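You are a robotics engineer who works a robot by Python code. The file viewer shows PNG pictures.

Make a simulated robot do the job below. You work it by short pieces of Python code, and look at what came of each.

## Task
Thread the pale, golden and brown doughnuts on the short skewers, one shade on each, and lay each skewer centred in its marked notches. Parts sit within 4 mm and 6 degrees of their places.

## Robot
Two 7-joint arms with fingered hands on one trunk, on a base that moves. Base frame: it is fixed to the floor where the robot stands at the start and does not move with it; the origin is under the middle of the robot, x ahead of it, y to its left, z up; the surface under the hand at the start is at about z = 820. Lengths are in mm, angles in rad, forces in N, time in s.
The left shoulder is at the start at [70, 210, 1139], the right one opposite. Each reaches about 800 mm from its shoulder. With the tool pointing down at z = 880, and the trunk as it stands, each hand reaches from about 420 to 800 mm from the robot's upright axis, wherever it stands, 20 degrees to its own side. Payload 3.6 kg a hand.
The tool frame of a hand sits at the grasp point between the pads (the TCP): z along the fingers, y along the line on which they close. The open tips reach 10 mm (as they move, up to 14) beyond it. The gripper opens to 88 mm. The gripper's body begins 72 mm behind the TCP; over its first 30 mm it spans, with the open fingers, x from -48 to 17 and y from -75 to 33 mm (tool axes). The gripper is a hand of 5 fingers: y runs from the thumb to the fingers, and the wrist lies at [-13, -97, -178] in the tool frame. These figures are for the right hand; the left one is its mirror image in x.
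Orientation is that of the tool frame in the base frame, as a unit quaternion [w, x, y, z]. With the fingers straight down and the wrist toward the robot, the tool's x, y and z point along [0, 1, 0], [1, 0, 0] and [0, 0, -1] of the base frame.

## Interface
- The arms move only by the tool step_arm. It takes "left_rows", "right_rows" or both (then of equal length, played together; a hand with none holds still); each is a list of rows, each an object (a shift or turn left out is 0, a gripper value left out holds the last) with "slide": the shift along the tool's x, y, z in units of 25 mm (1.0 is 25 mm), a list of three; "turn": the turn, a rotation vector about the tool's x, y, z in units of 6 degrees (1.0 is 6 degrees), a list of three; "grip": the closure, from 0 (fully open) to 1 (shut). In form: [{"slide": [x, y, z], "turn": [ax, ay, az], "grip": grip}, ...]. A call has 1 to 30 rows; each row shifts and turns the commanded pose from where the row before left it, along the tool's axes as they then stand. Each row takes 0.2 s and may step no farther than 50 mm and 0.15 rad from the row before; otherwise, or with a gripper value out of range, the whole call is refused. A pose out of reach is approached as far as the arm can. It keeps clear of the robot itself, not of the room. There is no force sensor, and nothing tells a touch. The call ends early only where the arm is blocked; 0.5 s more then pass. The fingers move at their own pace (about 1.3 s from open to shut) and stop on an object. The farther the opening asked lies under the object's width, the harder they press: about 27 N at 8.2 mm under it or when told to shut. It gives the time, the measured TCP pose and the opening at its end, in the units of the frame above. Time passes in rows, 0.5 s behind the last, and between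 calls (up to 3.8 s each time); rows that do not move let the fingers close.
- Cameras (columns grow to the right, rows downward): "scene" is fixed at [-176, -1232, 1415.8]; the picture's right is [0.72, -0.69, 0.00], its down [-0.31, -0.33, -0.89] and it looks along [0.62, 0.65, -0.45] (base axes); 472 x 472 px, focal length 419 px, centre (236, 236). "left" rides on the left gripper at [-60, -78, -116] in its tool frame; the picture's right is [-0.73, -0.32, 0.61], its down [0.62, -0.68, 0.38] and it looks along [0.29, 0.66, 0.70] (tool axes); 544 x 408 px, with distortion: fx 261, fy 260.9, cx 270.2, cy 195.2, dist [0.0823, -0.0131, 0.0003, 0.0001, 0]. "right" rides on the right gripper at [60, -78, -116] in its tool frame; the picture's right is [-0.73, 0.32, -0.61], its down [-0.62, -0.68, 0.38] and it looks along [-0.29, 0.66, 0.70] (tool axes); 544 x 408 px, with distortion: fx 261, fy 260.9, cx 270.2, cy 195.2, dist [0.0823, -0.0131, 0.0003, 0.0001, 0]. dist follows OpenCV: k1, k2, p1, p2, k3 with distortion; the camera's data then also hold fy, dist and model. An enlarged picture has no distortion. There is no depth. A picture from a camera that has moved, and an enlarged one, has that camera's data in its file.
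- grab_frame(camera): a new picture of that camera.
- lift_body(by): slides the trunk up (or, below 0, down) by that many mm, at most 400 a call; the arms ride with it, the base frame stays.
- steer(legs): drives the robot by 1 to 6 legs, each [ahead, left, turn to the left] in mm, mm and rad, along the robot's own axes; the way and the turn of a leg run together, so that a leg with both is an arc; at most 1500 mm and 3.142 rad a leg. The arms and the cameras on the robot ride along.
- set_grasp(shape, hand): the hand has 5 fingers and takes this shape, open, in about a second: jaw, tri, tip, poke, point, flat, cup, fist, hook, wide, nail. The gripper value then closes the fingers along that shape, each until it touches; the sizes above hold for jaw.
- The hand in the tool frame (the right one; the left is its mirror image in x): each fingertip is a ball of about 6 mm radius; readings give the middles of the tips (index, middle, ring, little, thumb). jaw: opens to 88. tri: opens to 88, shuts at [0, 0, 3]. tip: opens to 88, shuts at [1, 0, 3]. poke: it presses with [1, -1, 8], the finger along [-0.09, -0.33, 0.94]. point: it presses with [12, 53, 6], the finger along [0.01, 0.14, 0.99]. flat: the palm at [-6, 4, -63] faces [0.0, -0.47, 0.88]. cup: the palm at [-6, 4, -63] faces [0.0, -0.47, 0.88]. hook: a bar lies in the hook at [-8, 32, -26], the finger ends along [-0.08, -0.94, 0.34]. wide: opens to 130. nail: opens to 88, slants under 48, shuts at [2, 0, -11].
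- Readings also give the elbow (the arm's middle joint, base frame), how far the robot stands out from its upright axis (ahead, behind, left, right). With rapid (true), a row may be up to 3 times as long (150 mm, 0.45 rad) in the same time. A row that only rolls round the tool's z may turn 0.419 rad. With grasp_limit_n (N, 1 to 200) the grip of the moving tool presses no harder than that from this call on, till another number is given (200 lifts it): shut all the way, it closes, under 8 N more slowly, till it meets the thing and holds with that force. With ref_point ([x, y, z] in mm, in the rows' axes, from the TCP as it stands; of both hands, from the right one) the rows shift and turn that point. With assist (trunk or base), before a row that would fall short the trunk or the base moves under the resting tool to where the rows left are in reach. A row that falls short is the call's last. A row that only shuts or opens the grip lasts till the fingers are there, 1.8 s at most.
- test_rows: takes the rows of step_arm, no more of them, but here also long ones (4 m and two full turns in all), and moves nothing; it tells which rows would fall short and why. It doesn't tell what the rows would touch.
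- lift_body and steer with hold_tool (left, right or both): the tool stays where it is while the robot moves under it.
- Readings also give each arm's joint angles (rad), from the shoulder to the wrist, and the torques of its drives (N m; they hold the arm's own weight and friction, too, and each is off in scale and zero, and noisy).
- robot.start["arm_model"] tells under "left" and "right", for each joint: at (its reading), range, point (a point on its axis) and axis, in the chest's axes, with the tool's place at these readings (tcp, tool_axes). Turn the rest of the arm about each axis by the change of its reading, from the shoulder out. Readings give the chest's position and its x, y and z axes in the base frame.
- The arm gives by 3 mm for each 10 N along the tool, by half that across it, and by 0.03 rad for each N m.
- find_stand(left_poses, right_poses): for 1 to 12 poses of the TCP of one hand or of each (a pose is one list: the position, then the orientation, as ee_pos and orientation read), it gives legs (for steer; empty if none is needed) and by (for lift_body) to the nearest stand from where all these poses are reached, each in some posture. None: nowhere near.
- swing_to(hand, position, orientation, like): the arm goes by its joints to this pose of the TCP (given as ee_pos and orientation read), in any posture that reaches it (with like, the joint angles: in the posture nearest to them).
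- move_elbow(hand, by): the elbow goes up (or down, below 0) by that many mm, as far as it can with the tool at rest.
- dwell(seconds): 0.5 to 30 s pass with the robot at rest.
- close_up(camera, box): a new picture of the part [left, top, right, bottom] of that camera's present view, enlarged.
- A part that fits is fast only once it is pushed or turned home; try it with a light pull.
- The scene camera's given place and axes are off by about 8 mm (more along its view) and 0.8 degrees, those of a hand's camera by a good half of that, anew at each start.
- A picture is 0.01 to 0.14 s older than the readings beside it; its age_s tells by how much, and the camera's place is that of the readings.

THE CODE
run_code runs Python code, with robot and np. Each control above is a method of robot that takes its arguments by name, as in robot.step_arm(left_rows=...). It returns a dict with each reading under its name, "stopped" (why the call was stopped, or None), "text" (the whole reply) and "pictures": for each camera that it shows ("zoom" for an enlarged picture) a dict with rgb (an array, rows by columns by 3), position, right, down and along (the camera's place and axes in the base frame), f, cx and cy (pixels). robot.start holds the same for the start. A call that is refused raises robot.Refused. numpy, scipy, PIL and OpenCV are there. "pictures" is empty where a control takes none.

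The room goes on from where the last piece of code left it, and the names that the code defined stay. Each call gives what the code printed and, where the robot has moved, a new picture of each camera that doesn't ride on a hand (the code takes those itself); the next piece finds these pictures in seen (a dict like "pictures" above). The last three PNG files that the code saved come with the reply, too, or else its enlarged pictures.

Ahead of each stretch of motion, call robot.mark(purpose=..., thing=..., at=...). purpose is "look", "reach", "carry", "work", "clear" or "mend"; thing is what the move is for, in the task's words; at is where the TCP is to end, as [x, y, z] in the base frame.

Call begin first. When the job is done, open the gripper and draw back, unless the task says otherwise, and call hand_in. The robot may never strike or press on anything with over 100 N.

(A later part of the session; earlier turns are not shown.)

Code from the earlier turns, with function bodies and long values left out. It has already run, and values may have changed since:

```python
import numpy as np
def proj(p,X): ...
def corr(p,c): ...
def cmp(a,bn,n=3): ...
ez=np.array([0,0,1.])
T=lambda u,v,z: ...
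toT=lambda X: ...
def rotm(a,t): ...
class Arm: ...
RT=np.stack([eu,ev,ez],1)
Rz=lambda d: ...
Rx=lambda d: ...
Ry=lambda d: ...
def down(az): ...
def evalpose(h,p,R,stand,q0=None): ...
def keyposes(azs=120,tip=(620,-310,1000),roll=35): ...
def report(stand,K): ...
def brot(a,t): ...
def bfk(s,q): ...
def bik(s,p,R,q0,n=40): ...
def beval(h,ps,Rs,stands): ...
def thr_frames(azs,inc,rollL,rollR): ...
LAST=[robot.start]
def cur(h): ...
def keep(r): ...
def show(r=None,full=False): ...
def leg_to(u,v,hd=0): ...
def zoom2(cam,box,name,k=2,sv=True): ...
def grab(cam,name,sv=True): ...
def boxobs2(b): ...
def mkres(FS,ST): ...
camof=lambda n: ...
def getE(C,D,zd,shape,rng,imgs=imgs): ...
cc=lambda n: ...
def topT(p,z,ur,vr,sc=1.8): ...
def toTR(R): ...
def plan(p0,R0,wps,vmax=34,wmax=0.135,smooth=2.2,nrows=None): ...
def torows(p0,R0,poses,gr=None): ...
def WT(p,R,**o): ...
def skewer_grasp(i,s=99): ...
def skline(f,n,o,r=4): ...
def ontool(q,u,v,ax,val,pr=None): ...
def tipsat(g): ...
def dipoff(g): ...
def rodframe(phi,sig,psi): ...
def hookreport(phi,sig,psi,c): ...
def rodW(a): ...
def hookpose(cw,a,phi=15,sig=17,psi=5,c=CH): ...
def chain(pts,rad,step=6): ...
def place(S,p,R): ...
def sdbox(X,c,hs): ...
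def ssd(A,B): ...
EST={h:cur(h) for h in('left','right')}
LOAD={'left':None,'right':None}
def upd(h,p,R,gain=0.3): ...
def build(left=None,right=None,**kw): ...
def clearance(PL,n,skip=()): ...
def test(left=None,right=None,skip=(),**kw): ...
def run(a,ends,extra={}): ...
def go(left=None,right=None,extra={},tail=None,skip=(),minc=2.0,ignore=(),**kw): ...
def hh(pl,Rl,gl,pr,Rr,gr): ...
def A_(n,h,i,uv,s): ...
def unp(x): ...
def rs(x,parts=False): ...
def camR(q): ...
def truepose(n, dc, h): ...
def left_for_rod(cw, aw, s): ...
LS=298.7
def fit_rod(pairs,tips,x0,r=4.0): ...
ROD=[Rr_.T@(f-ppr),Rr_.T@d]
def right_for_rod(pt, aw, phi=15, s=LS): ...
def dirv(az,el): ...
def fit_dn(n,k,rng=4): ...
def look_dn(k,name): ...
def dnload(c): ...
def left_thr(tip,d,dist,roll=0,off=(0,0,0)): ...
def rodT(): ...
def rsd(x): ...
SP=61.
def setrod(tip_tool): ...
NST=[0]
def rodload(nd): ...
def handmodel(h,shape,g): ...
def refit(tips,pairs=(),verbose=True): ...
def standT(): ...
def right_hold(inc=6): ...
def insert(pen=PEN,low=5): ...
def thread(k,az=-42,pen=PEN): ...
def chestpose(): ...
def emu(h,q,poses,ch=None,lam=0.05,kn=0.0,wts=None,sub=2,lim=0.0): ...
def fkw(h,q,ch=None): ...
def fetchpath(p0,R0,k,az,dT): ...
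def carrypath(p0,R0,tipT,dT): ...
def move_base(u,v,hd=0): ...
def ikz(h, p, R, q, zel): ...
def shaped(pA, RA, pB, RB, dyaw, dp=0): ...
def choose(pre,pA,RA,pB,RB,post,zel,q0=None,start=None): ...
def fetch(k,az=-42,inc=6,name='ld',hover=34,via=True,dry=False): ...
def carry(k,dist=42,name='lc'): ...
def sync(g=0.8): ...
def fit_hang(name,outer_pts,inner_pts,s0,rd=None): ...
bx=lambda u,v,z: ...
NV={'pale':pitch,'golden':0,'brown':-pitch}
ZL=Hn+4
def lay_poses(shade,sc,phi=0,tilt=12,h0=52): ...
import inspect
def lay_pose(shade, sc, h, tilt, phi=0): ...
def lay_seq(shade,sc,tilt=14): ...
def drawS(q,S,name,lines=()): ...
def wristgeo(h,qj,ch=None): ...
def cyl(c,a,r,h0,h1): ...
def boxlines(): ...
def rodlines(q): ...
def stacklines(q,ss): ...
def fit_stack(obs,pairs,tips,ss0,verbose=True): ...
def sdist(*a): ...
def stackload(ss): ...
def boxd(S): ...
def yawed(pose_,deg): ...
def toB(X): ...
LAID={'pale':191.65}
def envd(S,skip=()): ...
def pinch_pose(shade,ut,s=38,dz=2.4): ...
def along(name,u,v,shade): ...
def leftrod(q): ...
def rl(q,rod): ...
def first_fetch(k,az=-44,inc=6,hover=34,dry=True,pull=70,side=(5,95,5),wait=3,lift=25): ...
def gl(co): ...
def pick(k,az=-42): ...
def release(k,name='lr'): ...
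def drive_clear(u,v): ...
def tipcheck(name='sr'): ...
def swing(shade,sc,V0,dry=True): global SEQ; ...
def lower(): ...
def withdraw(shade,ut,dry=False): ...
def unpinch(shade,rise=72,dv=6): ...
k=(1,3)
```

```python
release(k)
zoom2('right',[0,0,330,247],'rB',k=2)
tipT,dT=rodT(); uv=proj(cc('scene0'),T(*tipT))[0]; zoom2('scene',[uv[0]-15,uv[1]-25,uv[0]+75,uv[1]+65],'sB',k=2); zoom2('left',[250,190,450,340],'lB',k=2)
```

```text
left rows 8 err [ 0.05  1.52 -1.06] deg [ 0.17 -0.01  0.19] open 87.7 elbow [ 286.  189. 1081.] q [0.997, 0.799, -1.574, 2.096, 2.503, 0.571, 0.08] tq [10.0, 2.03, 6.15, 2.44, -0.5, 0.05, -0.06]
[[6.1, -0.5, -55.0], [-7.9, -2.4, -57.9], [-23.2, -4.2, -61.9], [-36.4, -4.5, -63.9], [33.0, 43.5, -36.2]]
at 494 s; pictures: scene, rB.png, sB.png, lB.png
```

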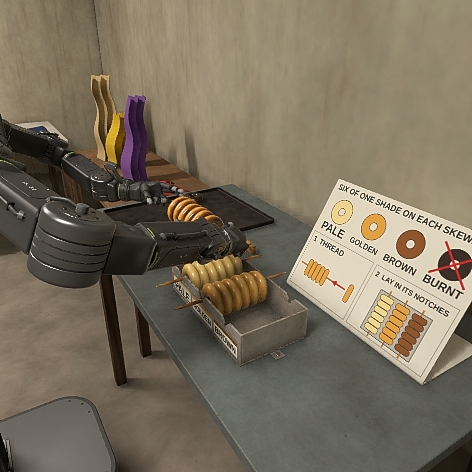

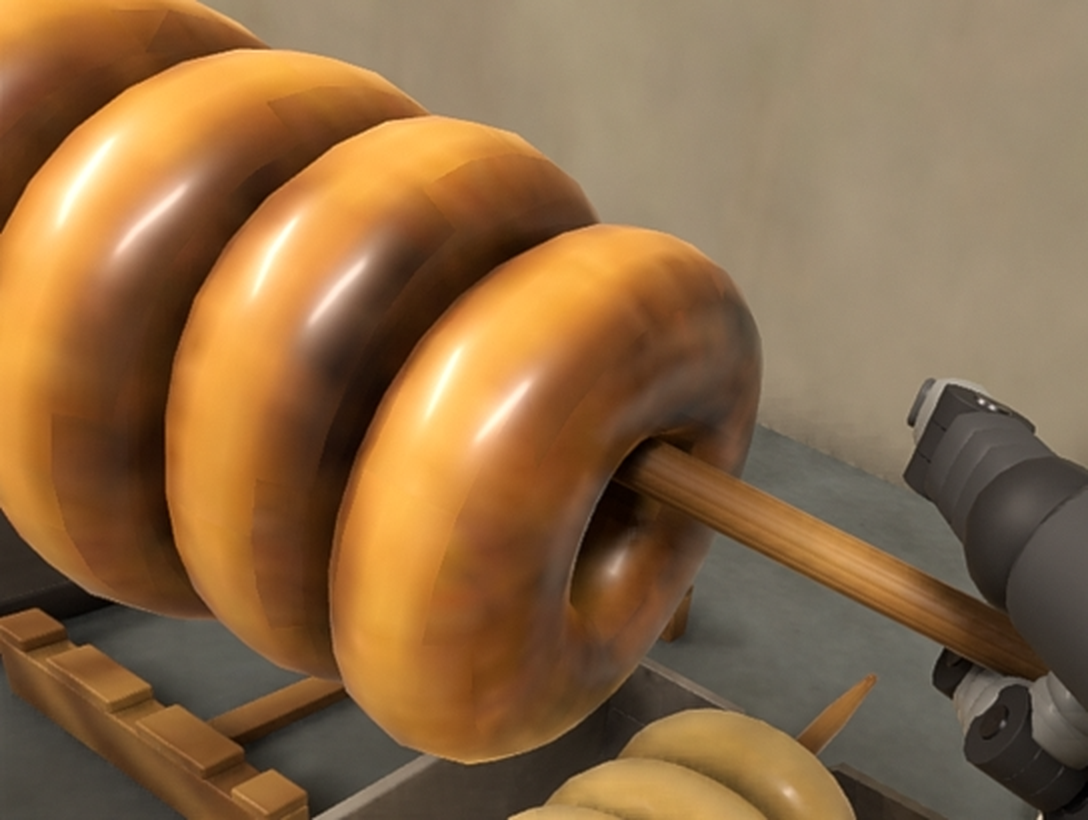

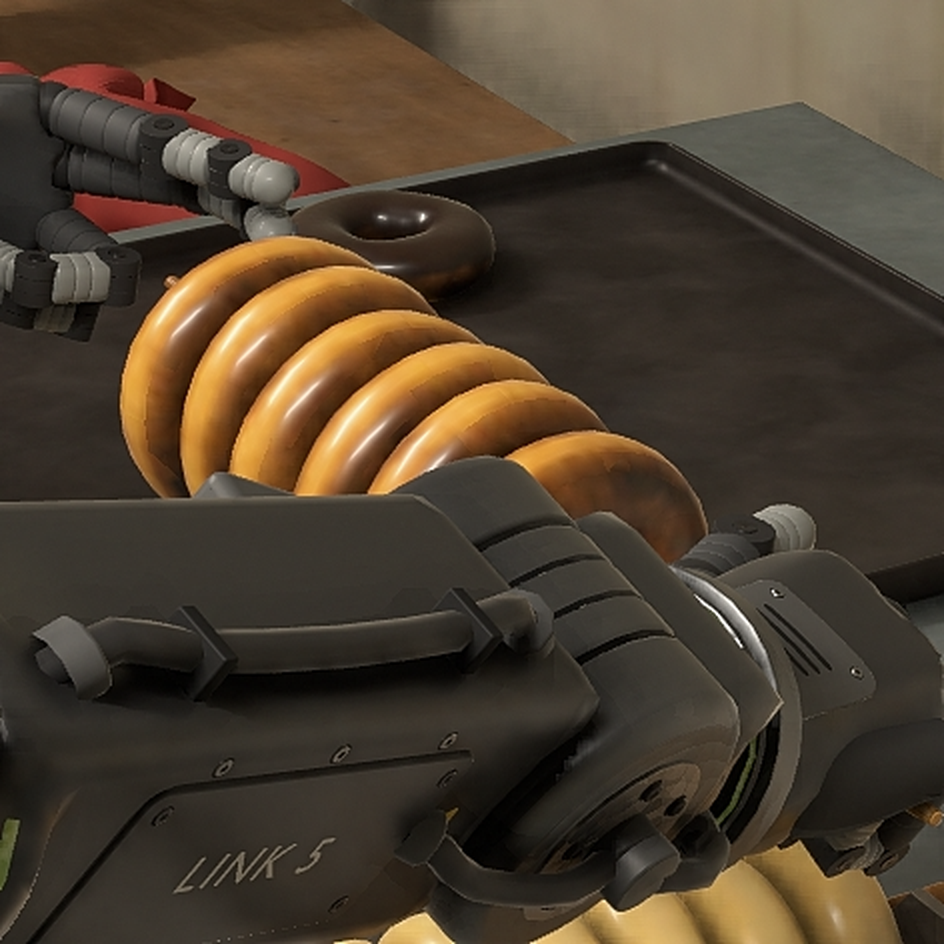

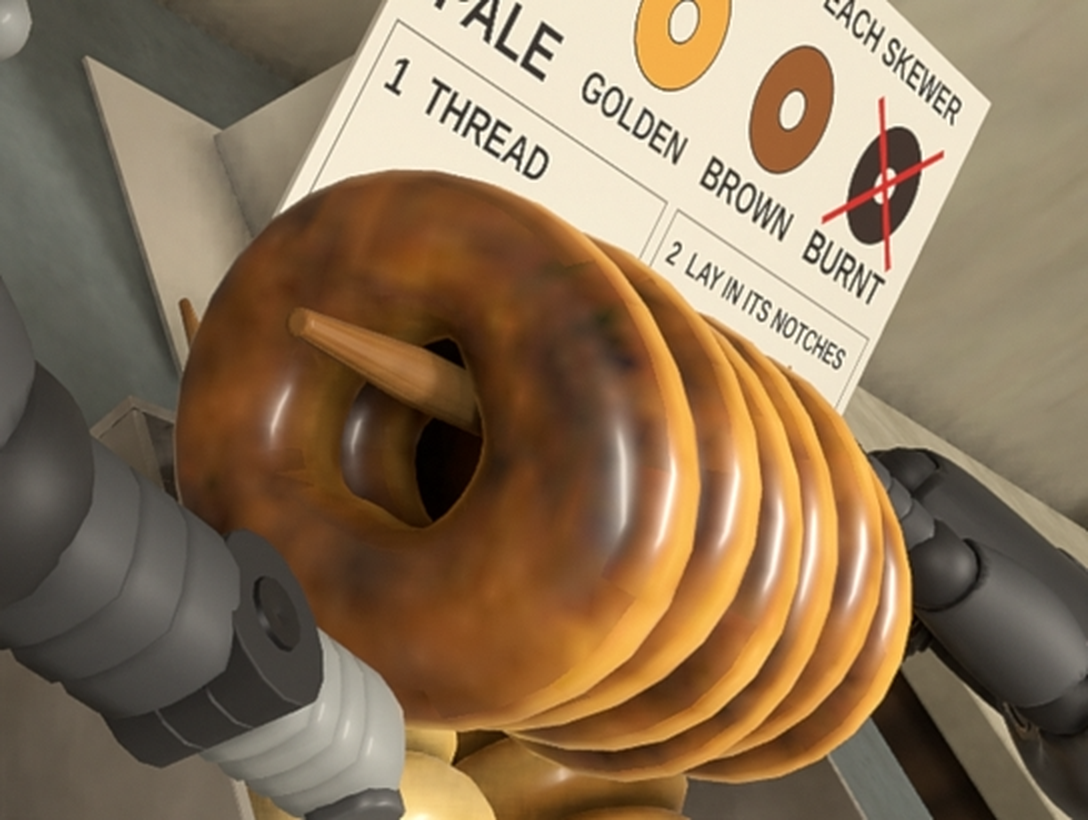

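```python
obs=[('rB',0,[(330,580),(350,480),(400,370),(470,288),(560,235),(620,224),(690,243),(740,295),(762,370),(750,450),(700,570),(630,680),(550,745),(470,764),(400,742),(350,695)]),
('rB',1,[(165,450),(180,340),(240,225),(320,155),(420,116),(510,132),(580,185),(180,550),(230,630),(310,675)]),
('rB',2,[(10,215),(80,125),(160,72),(250,49),(350,62),(420,105),(30,545),(100,595),(190,616)]),('rB',3,[(200,3),(260,40)]),
('sB',5,[(122,400),(135,340),(175,283),(230,247),(290,236),(350,252),(135,460)]),('sB',4,[(182,440),(200,365),(260,295),(340,266),(410,285)]),('sB',3,[(232,460),(270,385),(330,328),(400,310),(465,328)]),
('sB',2,[(300,480),(350,400),(420,352),(470,343),(530,365)]),('sB',1,[(380,475),(440,405),(510,380),(580,402)]),('sB',0,[(520,448),(590,431),(660,458),(700,510)]),
('lB',5,[(175,440),(195,330),(260,235),(340,182),(420,170),(520,192),(610,265),(675,370),(697,480),(680,570),(630,655),(550,712),(460,729)])]
_s=inspect.getsource(fit_stack).replace('(LS-59)','(LS-61.8)'); exec(_s)
fT,dTl,Db=fit_stack(obs,[('rB',(800,510),(775,559))],[('lB',298,321),('sB',168,281)],np.linspace(131,254,6))
ROD[0],ROD[1]=fT,dTl; sc_=Db[[0,5],0].mean(); LOAD['right']=stackload(Db[:,0]); print(ROD,sc_,ROD[0]+SP*ROD[1])
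SEQ=lay_seq('brown',sc_+1)
for p,R in SEQ:
    S=place(handmodel('right','hook',1.0),RT@p,RT@R); print(p,{k:round(v,1) for k,v in envd(S).items() if v<60})
swing('brown',sc_+1,-650)
```

```text
tail [ 540.3  -570.63  987.92] tip [ 502.28 -275.54 1014.34] rms 0.79 2.1
[[130.8  -0.2   0.4  -2.1]
 [154.5   0.   -3.3   3.3]
 [178.8   1.1  -2.8  -2.8]
 [203.6  -0.4   0.5  -1.7]
 [228.8  -0.2  -3.5  -0. ]
 [255.1  -0.6  -4.8  -2.1]]
[array([-47.35,   0.8 , -72.43]), array([0.9 , 0.06, 0.43])] 192.94728728569208 [  7.61   4.72 -46.26]
[ 643.26 -662.85  933.89] {'sign': np.float64(43.6)}
[ 646.94 -662.89  900.89] {'box': np.float64(44.2), 'sign': np.float64(39.8)}
[ 651.55 -662.95  887.91] {'box': np.float64(27.9), 'sign': np.float64(49.4), 'stack_golden': np.float64(47.8)}
[ 655.69 -662.99  835.99] {'table': np.float64(28.3), 'box': np.float64(7.6), 'sign': np.float64(20.2), 'rod_golden': np.float64(58.9), 'stack_golden': np.float64(32.1)}
rows 23 every row is in reach {}
at 494 s; pictures: scene
```

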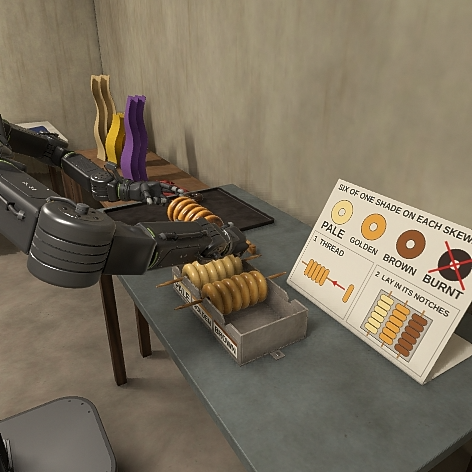

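```python
swing('brown',sc_+1,-650,dry=False)
assert drive_clear(195,-650)>22
zoom2('right',[0,60,330,307],'rA',k=1)
move_base(195,-650); sync(); print(rodT())
zoom2('left',[240,0,544,228],'lB',k=2); zoom2('right',[0,60,330,307],'rB',k=2); zoom2('scene',[175,235,315,375],'sB',k=2)
```

```text
clear {}
left rows 23 err [-0.1   0.78  1.4 ] deg [ 0.14 -0.22 -0.22] open 30.6 elbow [ 280.  223. 1139.] q [1.161, 0.951, -1.133, 1.834, 1.812, -1.251, -0.791] tq [11.71, 2.01, 6.42, 0.84, 0.36, 0.33, -0.01]
right rows 23 err [-1.23  0.96  1.01] deg [ 0.23  0.1  -0.01] open 0.2 elbow [ 363. -542. 1131.] q [1.285, 0.468, -1.489, 1.414, 2.115, -1.269, -0.735] tq [14.62, 0.27, 6.96, 1.71, 0.97, -0.04, 0.21]
{'right-box': 47, 'right-sign': 51, 'right-rod_pale': 58, 'right-stack_pale': 30, 'right-rod_golden': 58, 'right-stack_golden': 30}
leg [183.2448460421852, -427.9925853267174, 0.0]
left after drive [-0.03 -1.74 -1.02]
right after drive [-0.78 -2.33  0.8 ]
stand [ 193.69 -640.95    0.  ] -0.7634377289827686 None
(array([ 412.06, -657.88,  995.43]), array([-1.  , -0.02,  0.02]))
at 503 s; pictures: scene, lB.png, rB.png, sB.png
```

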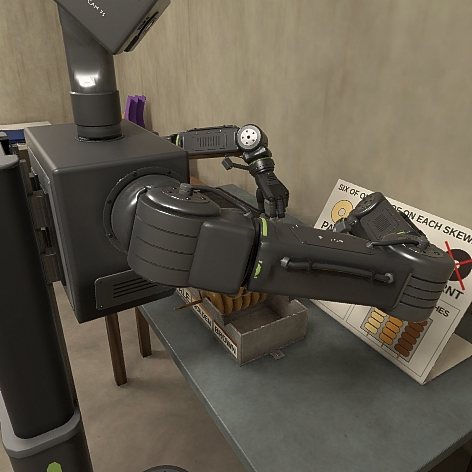

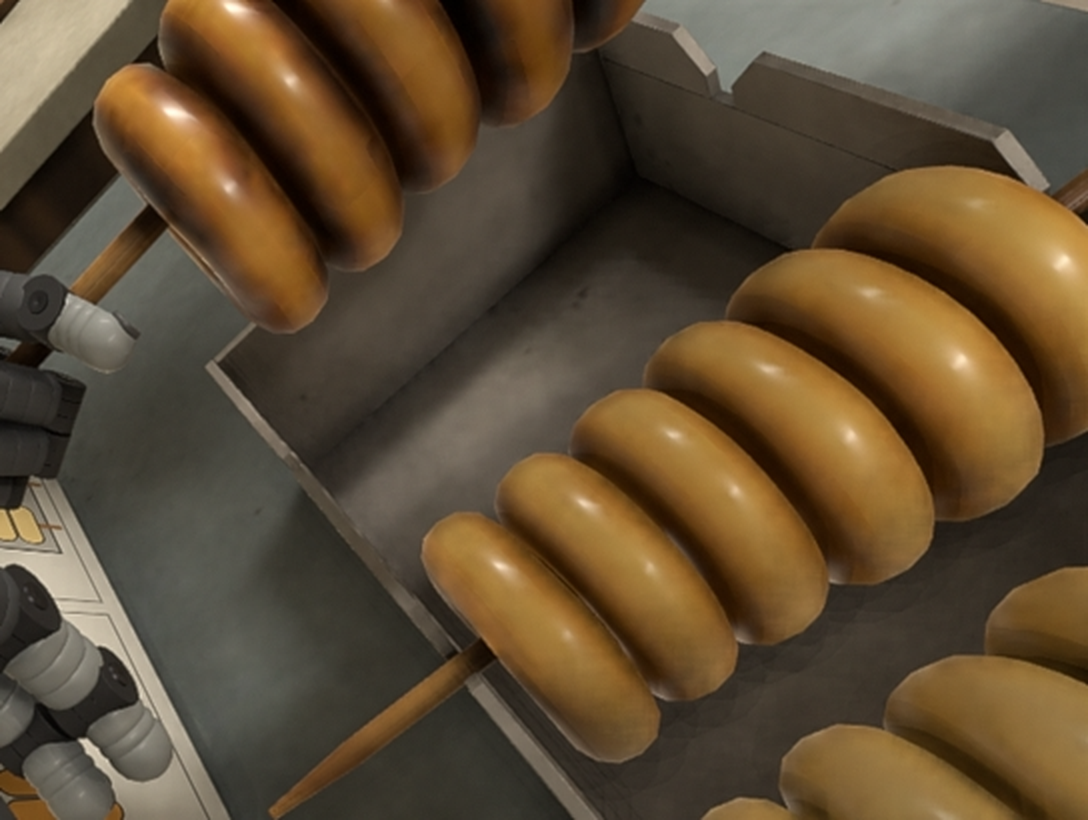

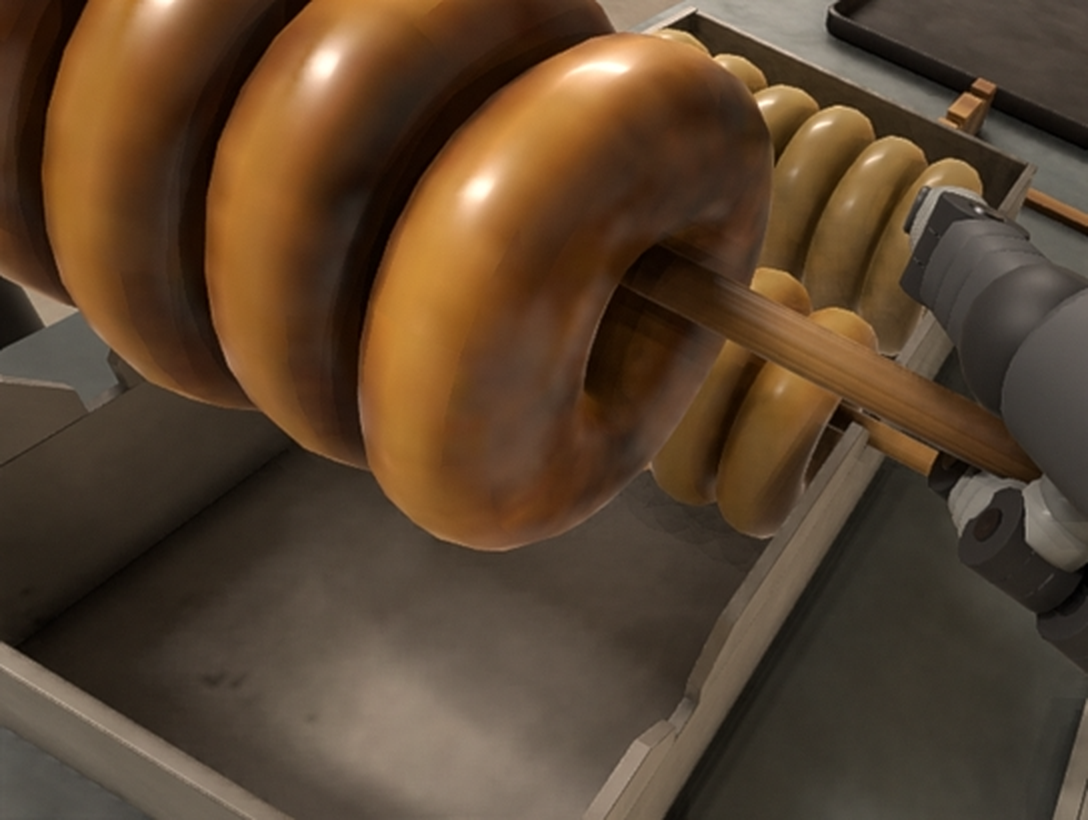

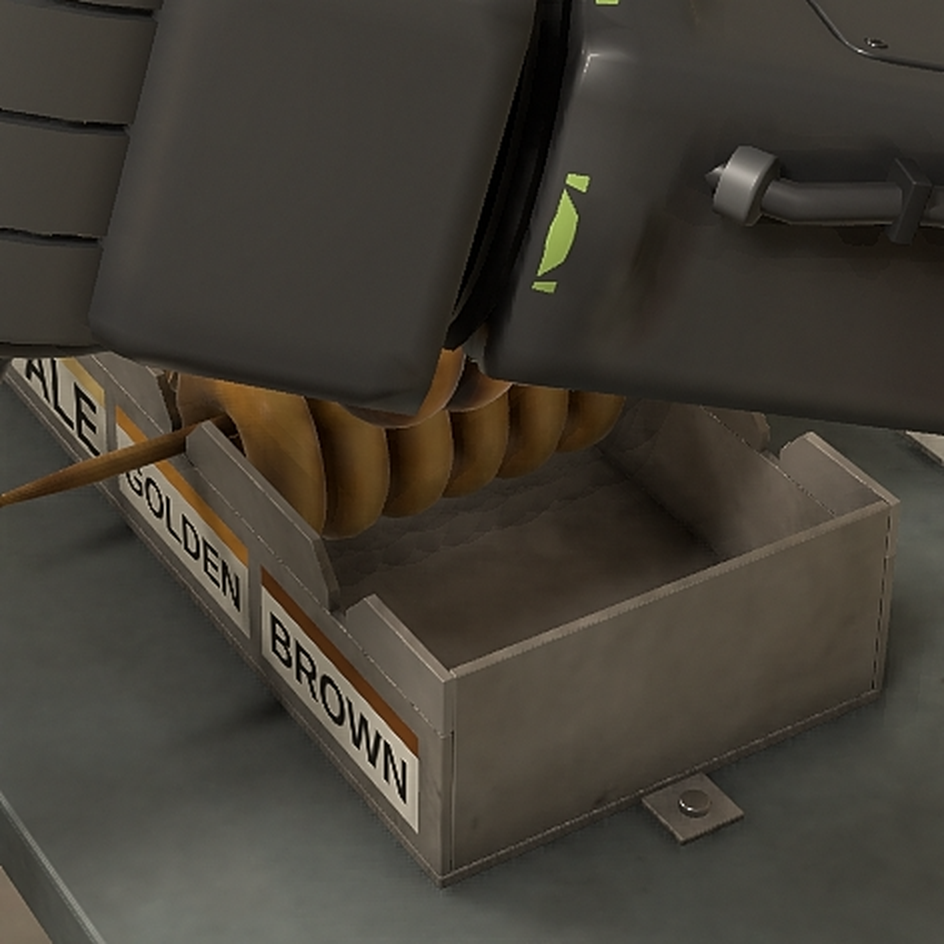

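```python
obs=[('rB',0,[(359,380),(375,270),(420,175),(490,98),(580,45),(640,33),(710,58),(755,105),(774,170),(760,255),(715,365),(650,465),(570,528),(495,551),(430,530),(380,485)]),
('rB',1,[(205,240),(220,140),(265,50),(305,5),(220,340),(270,420),(350,463)]),('rB',2,[(43,170),(55,60),(75,5),(65,290),(120,360),(180,395),(240,409)]),('rB',3,[(5,278),(60,302)]),
('lB',0,[(94,115),(108,80),(140,63),(175,75),(125,178),(245,312),(285,334),(318,312),(328,285)]),('lB',1,[(159,40),(175,5),(355,271),(392,245),(403,205)]),('lB',2,[(420,193),(460,170),(479,125)]),('lB',3,[(500,127),(550,100),(573,50)]),('lB',4,[(590,50),(630,22)]),
('sB',5,[(365,420),(400,429),(440,408),(460,370)]),('sB',4,[(470,411),(505,390)])]
Db0=Db.copy()
fT,dTl,Db=fit_stack(obs,[('lB',(115,240),(135,262)),('rB',(880,355),(858,401))],[],Db0[:,0])
ROD[0],ROD[1]=fT,dTl; sc_=Db[[0,5],0].mean(); LOAD['right']=stackload(Db[:,0]); print(ROD,sc_,ROD[0]+SP*ROD[1])
for n,o in(('lB','a'),('rB','b')):
    q=cc(n); drawS(q,[],o,lines=rodlines(q)+boxlines())
SEQ=lay_seq('brown',sc_)
for p,R in SEQ:
    S=place(handmodel('right','hook',1.0),RT@p,RT@R); print(p,{k:round(v,1) for k,v in envd(S).items() if v<60})
print('golden tail',along('lB',273,813,'golden'))
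```

```text
tail [ 711.01 -653.15  990.58] tip [ 412.36 -647.94  989.75] rms 0.83 2.4
[[132.9   0.5   1.3  -2.1]
 [157.3   0.   -3.4   2.8]
 [181.3   0.4  -0.   -0.5]
 [206.   -0.1  -1.2   0.2]
 [230.3  -0.4   3.    0.3]
 [254.4  -1.6  -1.3   2. ]]
[array([-48.24,   1.04, -72.31]), array([0.89, 0.1 , 0.45])] 193.64417417809946 [  6.07   6.89 -45.15]
[ 641.62 -664.87  935.66] {'sign': np.float64(39.3)}
[ 645.14 -664.91  902.54] {'box': np.float64(43.7), 'sign': np.float64(35.5)}
[ 649.5  -664.96  889.21] {'box': np.float64(29.3), 'sign': np.float64(51.7), 'stack_golden': np.float64(50.8)}
[ 654.   -665.01  837.59] {'table': np.float64(29.6), 'box': np.float64(5.4), 'sign': np.float64(22.4), 'stack_golden': np.float64(34.0)}
golden tail (np.float64(150.1), np.float64(1.1))
at 503 s; pictures: a.png, b.png
```

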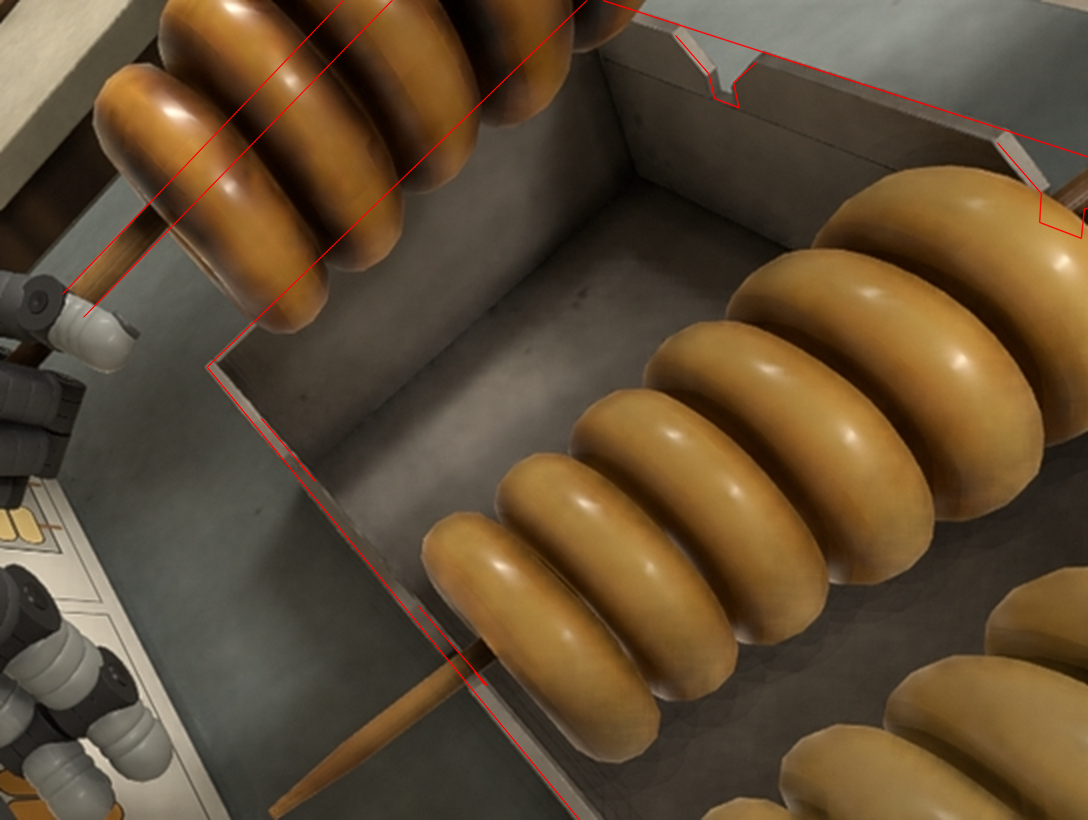

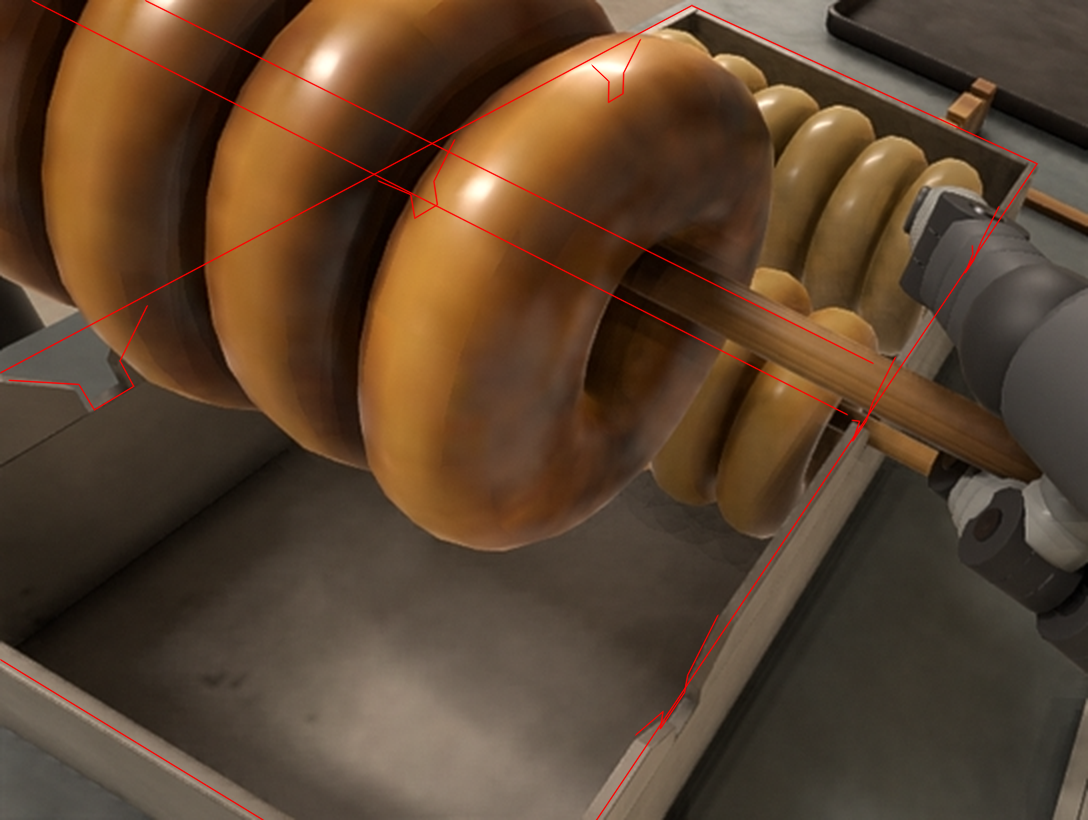

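```python
lower()
zoom2('left',[240,0,544,228],'lB',k=2); zoom2('right',[0,60,330,307],'rB',k=2); zoom2('scene',[175,235,315,375],'sB',k=2)
```

```text
clear {'right-table': (25.6, 15), 'right-box': (5.8, 12), 'right-sign': (19.5, 15), 'rightL-table': (-29.4, 15), 'rightL-box': (-5.6, 13), 'rightL-stack_golden': (24.6, 10)}
right rows 16 err [-0.15  2.1  -0.19] deg [ 0.08  0.16 -0.13] open 0.2 elbow [ 526. -965. 1088.] q [1.147, 0.461, -1.58, 1.351, 1.936, -1.005, -0.967] tq [13.31, 0.19, 5.69, 2.04, 0.43, 0.03, 0.0]
at 507 s; pictures: scene, lB.png, rB.png, sB.png
```

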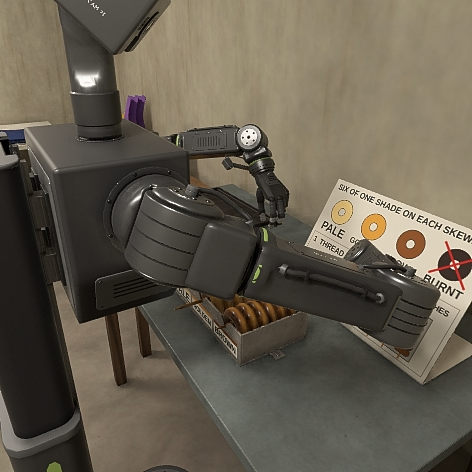

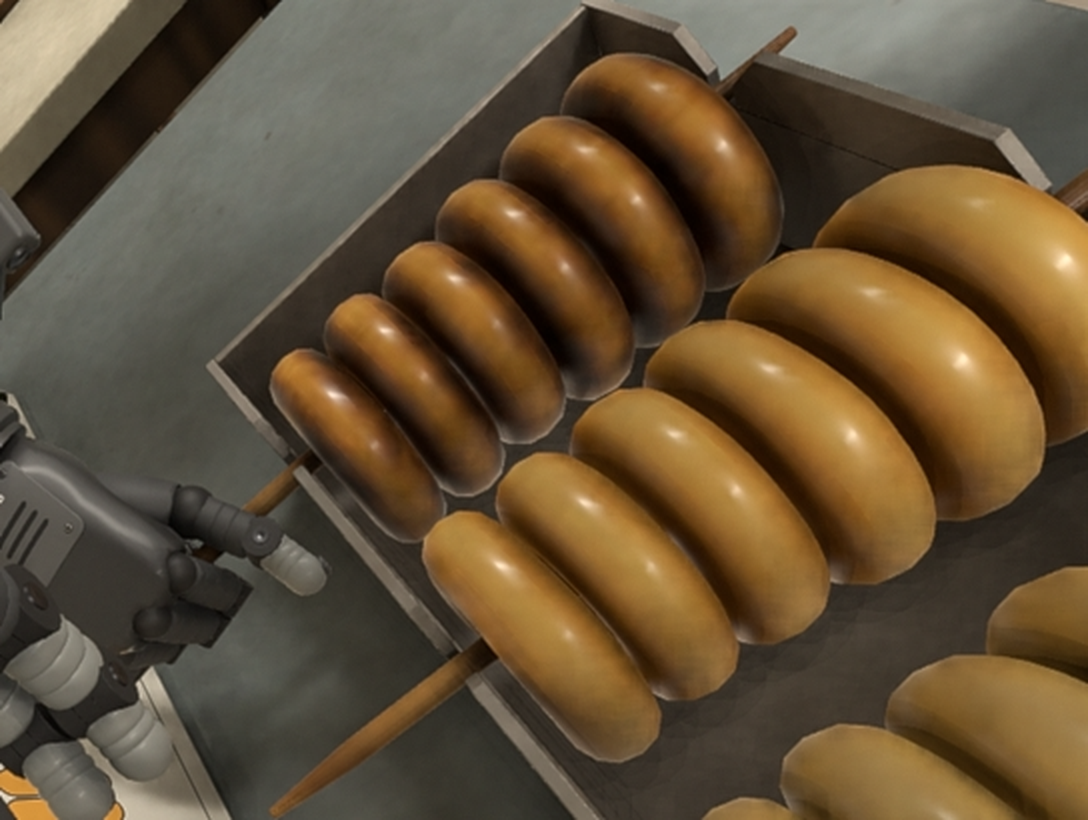

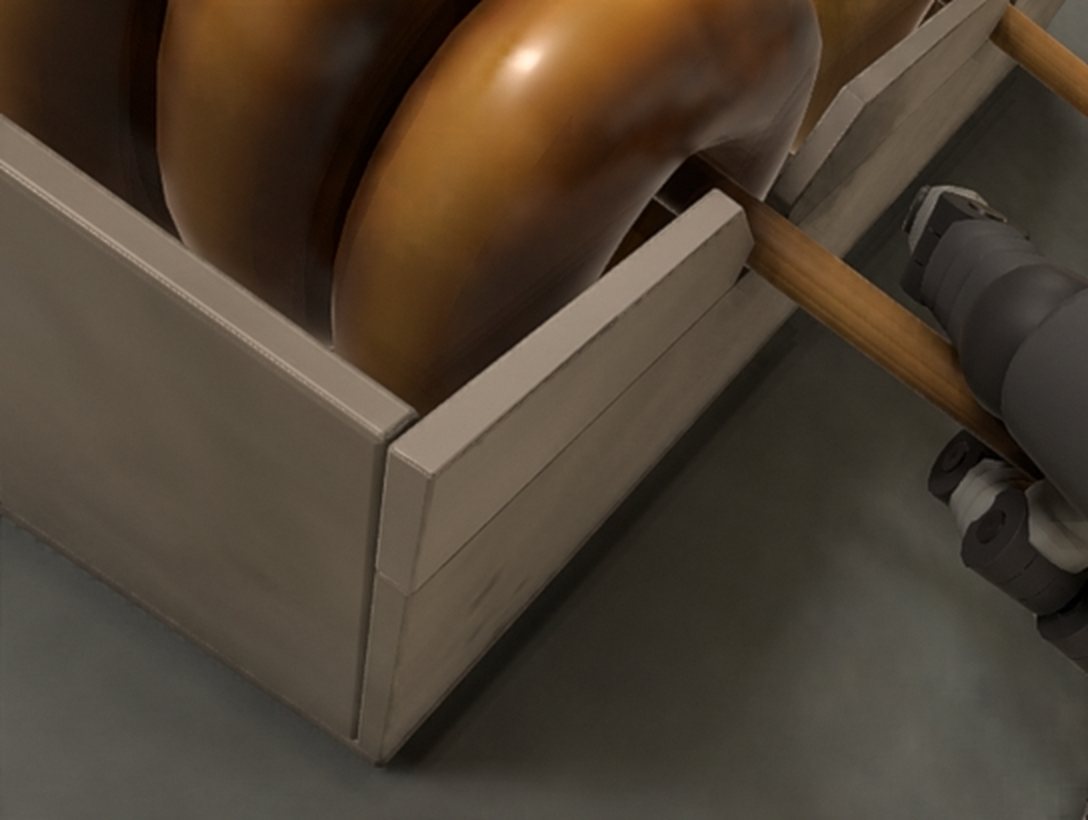

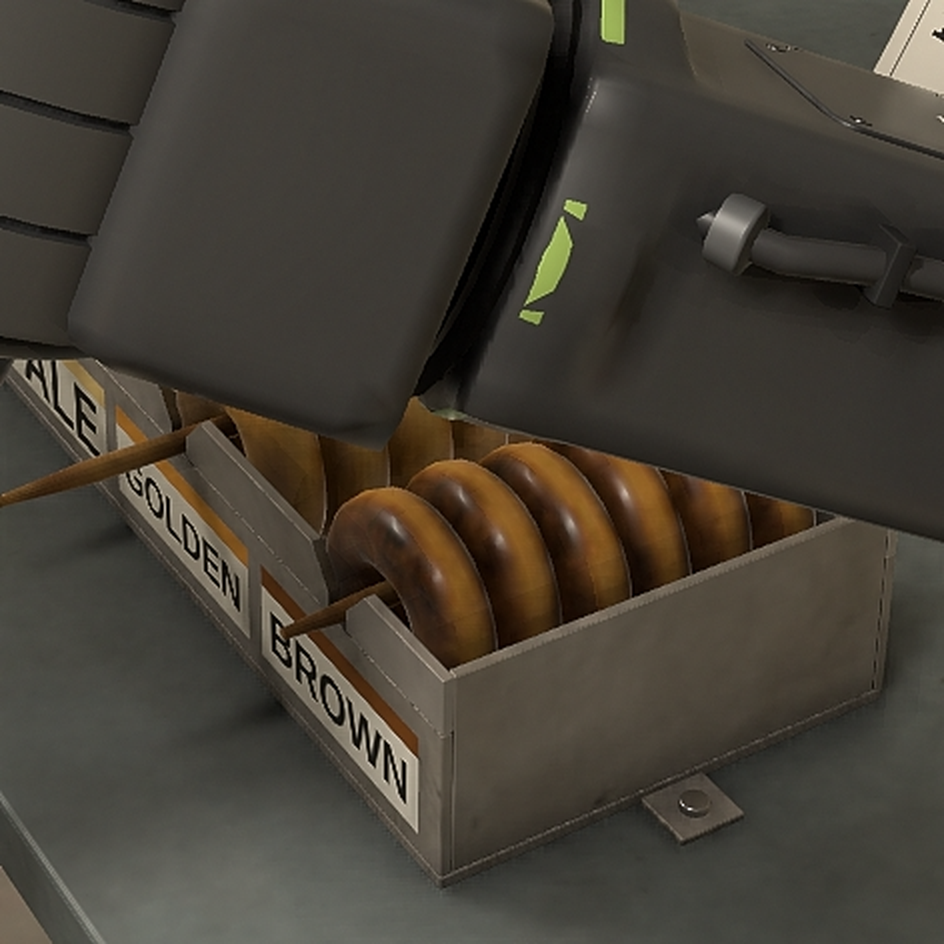

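```python
ql,qr,qs=cc('lB'),cc('rB'),cc('sB')
x,(f,d),res=fit_rod([(qr,(900,303),(868,351)),(qr,(800,230),(770,280)),(ql,(268,483),(282,502))],[(qs,283,635,LS),(ql,794,31,LS)],[718,-660,885,179,0]); print(res.round(1))
for s in (0,61,110,274,LS): print(s,toB(f+s*d))
dz=toB(f+110*d)[2]-ZL; assert dz<4; utb=toB(f)[0]
p,R=EST['right']; LOAD['right']=None
robot.mark(purpose='clear',thing='skewer with the brown doughnuts',at=(p+80*ez).tolist())
rows=[{'slide':(R.T@(-max(dz,0)*ez)/25).tolist()},{'grip':0.0}] if dz>1 else [{'grip':0.0}]
run({'right_rows':rows},{'right':(p-max(dz,0)*ez*(dz>1),R)})
print(LAST[0]['right_fingertips'])
zoom2('left',[200,0,544,258],'lB',k=2); zoom2('right',[100,60,400,285],'rB',k=2)
```

```text
[-0.  -0.8  0.1 -0.8  0.1  0.3 -0.  -0.  -0.   0.   0.  -0. ]
0 [ 195.96 -102.46   62.77]
61 [ 134.97 -103.02   62.24]
110 [  85.97 -103.46   61.81]
274 [ -78.02 -104.96   60.37]
298.7 [-102.71 -105.19   60.16]
right rows 1 err [-0.42  1.5  -0.23] deg [ 0.11 -0.24 -0.09] open 40.0 elbow [ 525. -966. 1091.] q [1.147, 0.464, -1.58, 1.356, 1.932, -1.0, -0.965] tq [13.59, 0.34, 5.78, 1.58, 0.41, 0.11, 0.04]
[[5.9, 27.6, -14.2], [-8.0, 31.2, -9.2], [-24.1, 26.1, -12.9], [-39.4, 17.9, -25.3], [42.2, 41.0, -34.6]]
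at 509 s; pictures: scene, lB.png, rB.png
```

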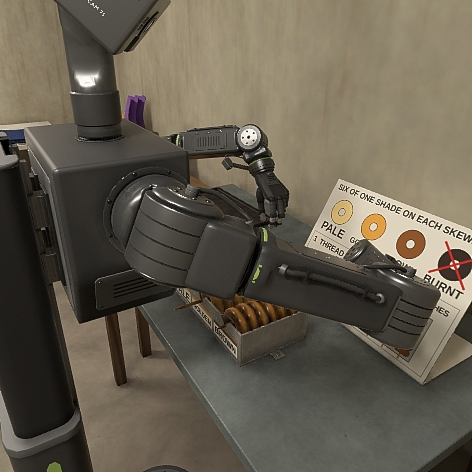

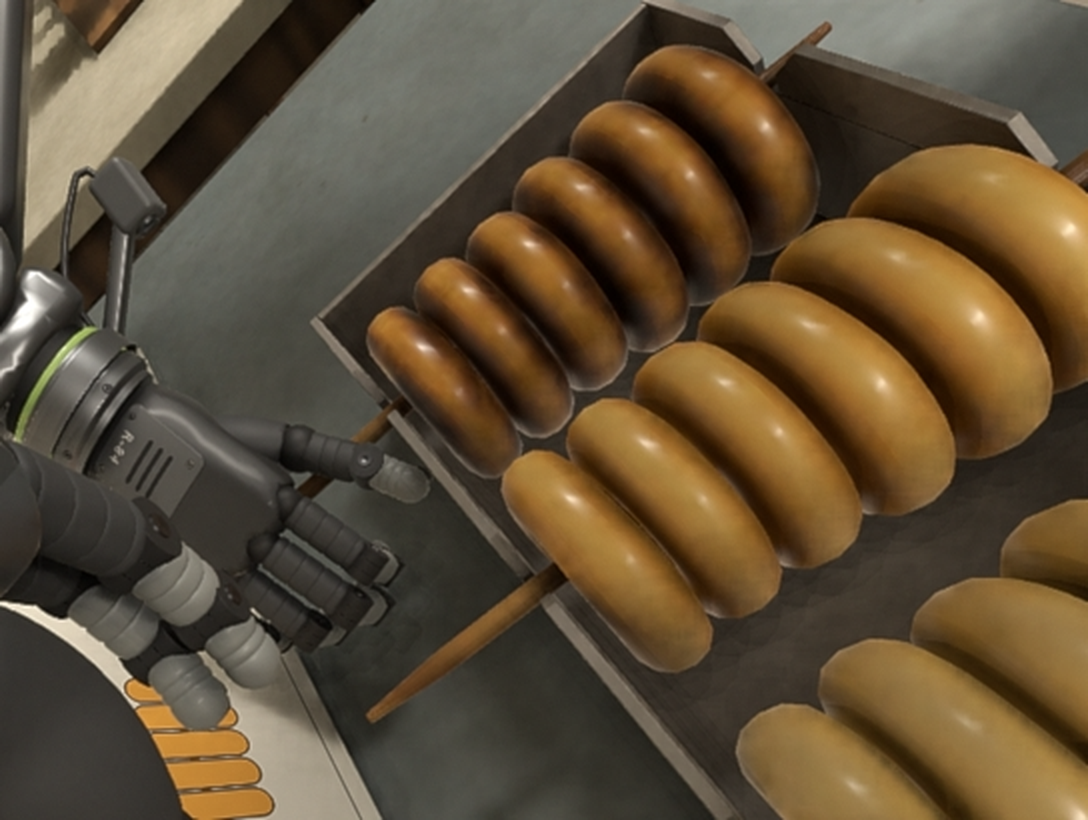

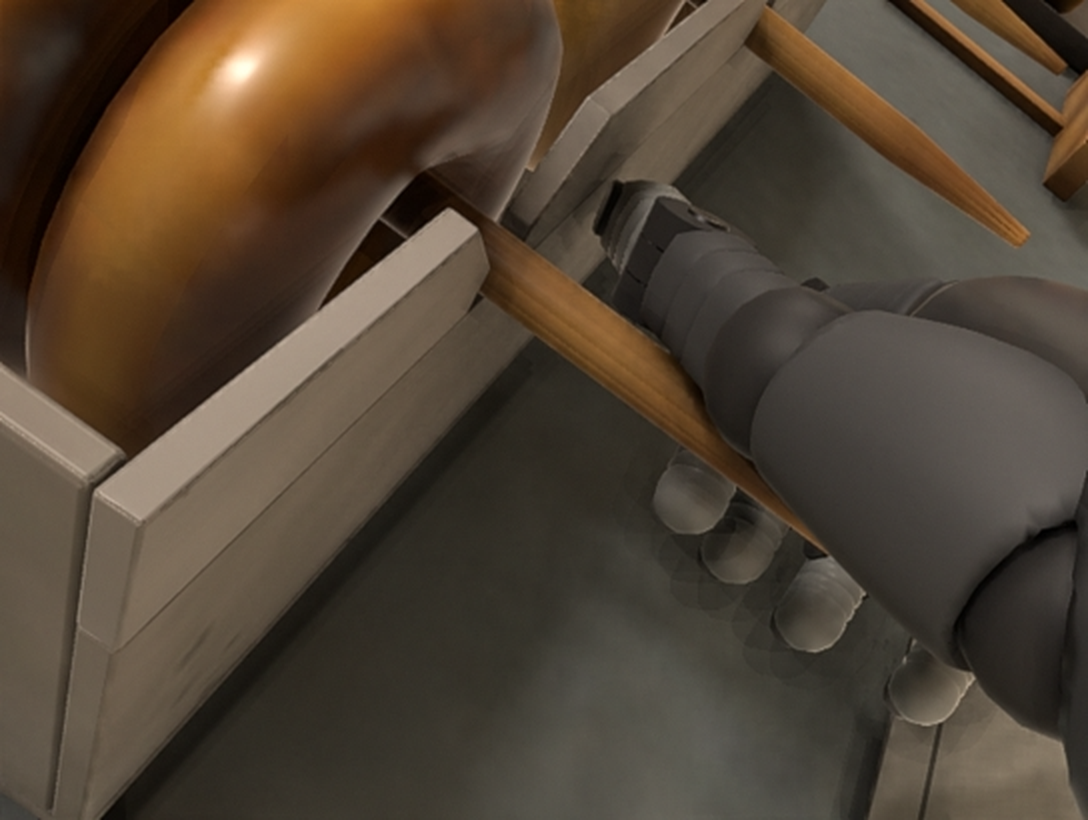

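```python
EST['right']=(EST['right'][0],EST['right'][1])
def withdraw(shade,ut,dry=False):
    LAID[shade]=ut; p,R=EST['right']; dv=NV[shade]-NV['pale']
    wr=[(p+T(2,7.5,18),R,dict(v=10)),(p+T(0,8,80),R,dict(v=26)),(T(612,-580+dv,988),R),(T(612,-580+dv,988),R,dict(t=3))]
    pp,Rp=pinch_pose(shade,ut)
    wl=[(*EST['left'],dict(t=6)),WT(pp+[0,10,70],Rp),WT(pp+[0,0,34],Rp,v=22)]
    if dry: return test(left=wl,right=wr)
    go(left=wl,right=wr,ignore=('right-rod_'+shade,))
withdraw('brown',utb)
zoom2('left',[180,60,480,285],'lB',k=2); zoom2('right',[80,50,390,282],'rB',k=2); zoom2('scene',[190,300,250,360],'sz',k=1)
```

```text
clear {'left-rod_brown': (29.3, 14), 'right-table': (10.8, 0), 'right-box': (6.3, 0), 'right-sign': (15.7, 0), 'right-rod_brown': (-0.4, 0), 'right-stack_brown': (9.4, 0)}
left rows 15 err [-1.24 -0.64 -0.25] deg [ 0.24 -0.09 -0.01] open 30.6 elbow [ 533. -318. 1091.] q [1.126, 0.475, -1.311, 1.602, 1.513, -1.066, -0.583] tq [13.54, -0.45, 6.37, 1.55, 0.24, 0.48, -0.05]
right rows 15 err [ 0.74 -0.37  2.  ] deg [ 0.08 -0.16 -0.07] open 40.0 elbow [  456. -1085.  1168.] q [1.356, 0.949, -1.452, 1.826, 2.075, -1.237, -0.857] tq [11.54, 0.7, 6.51, 0.73, 0.47, 0.18, 0.05]
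at 512 s; pictures: scene, lB.png, rB.png, sz.png
```

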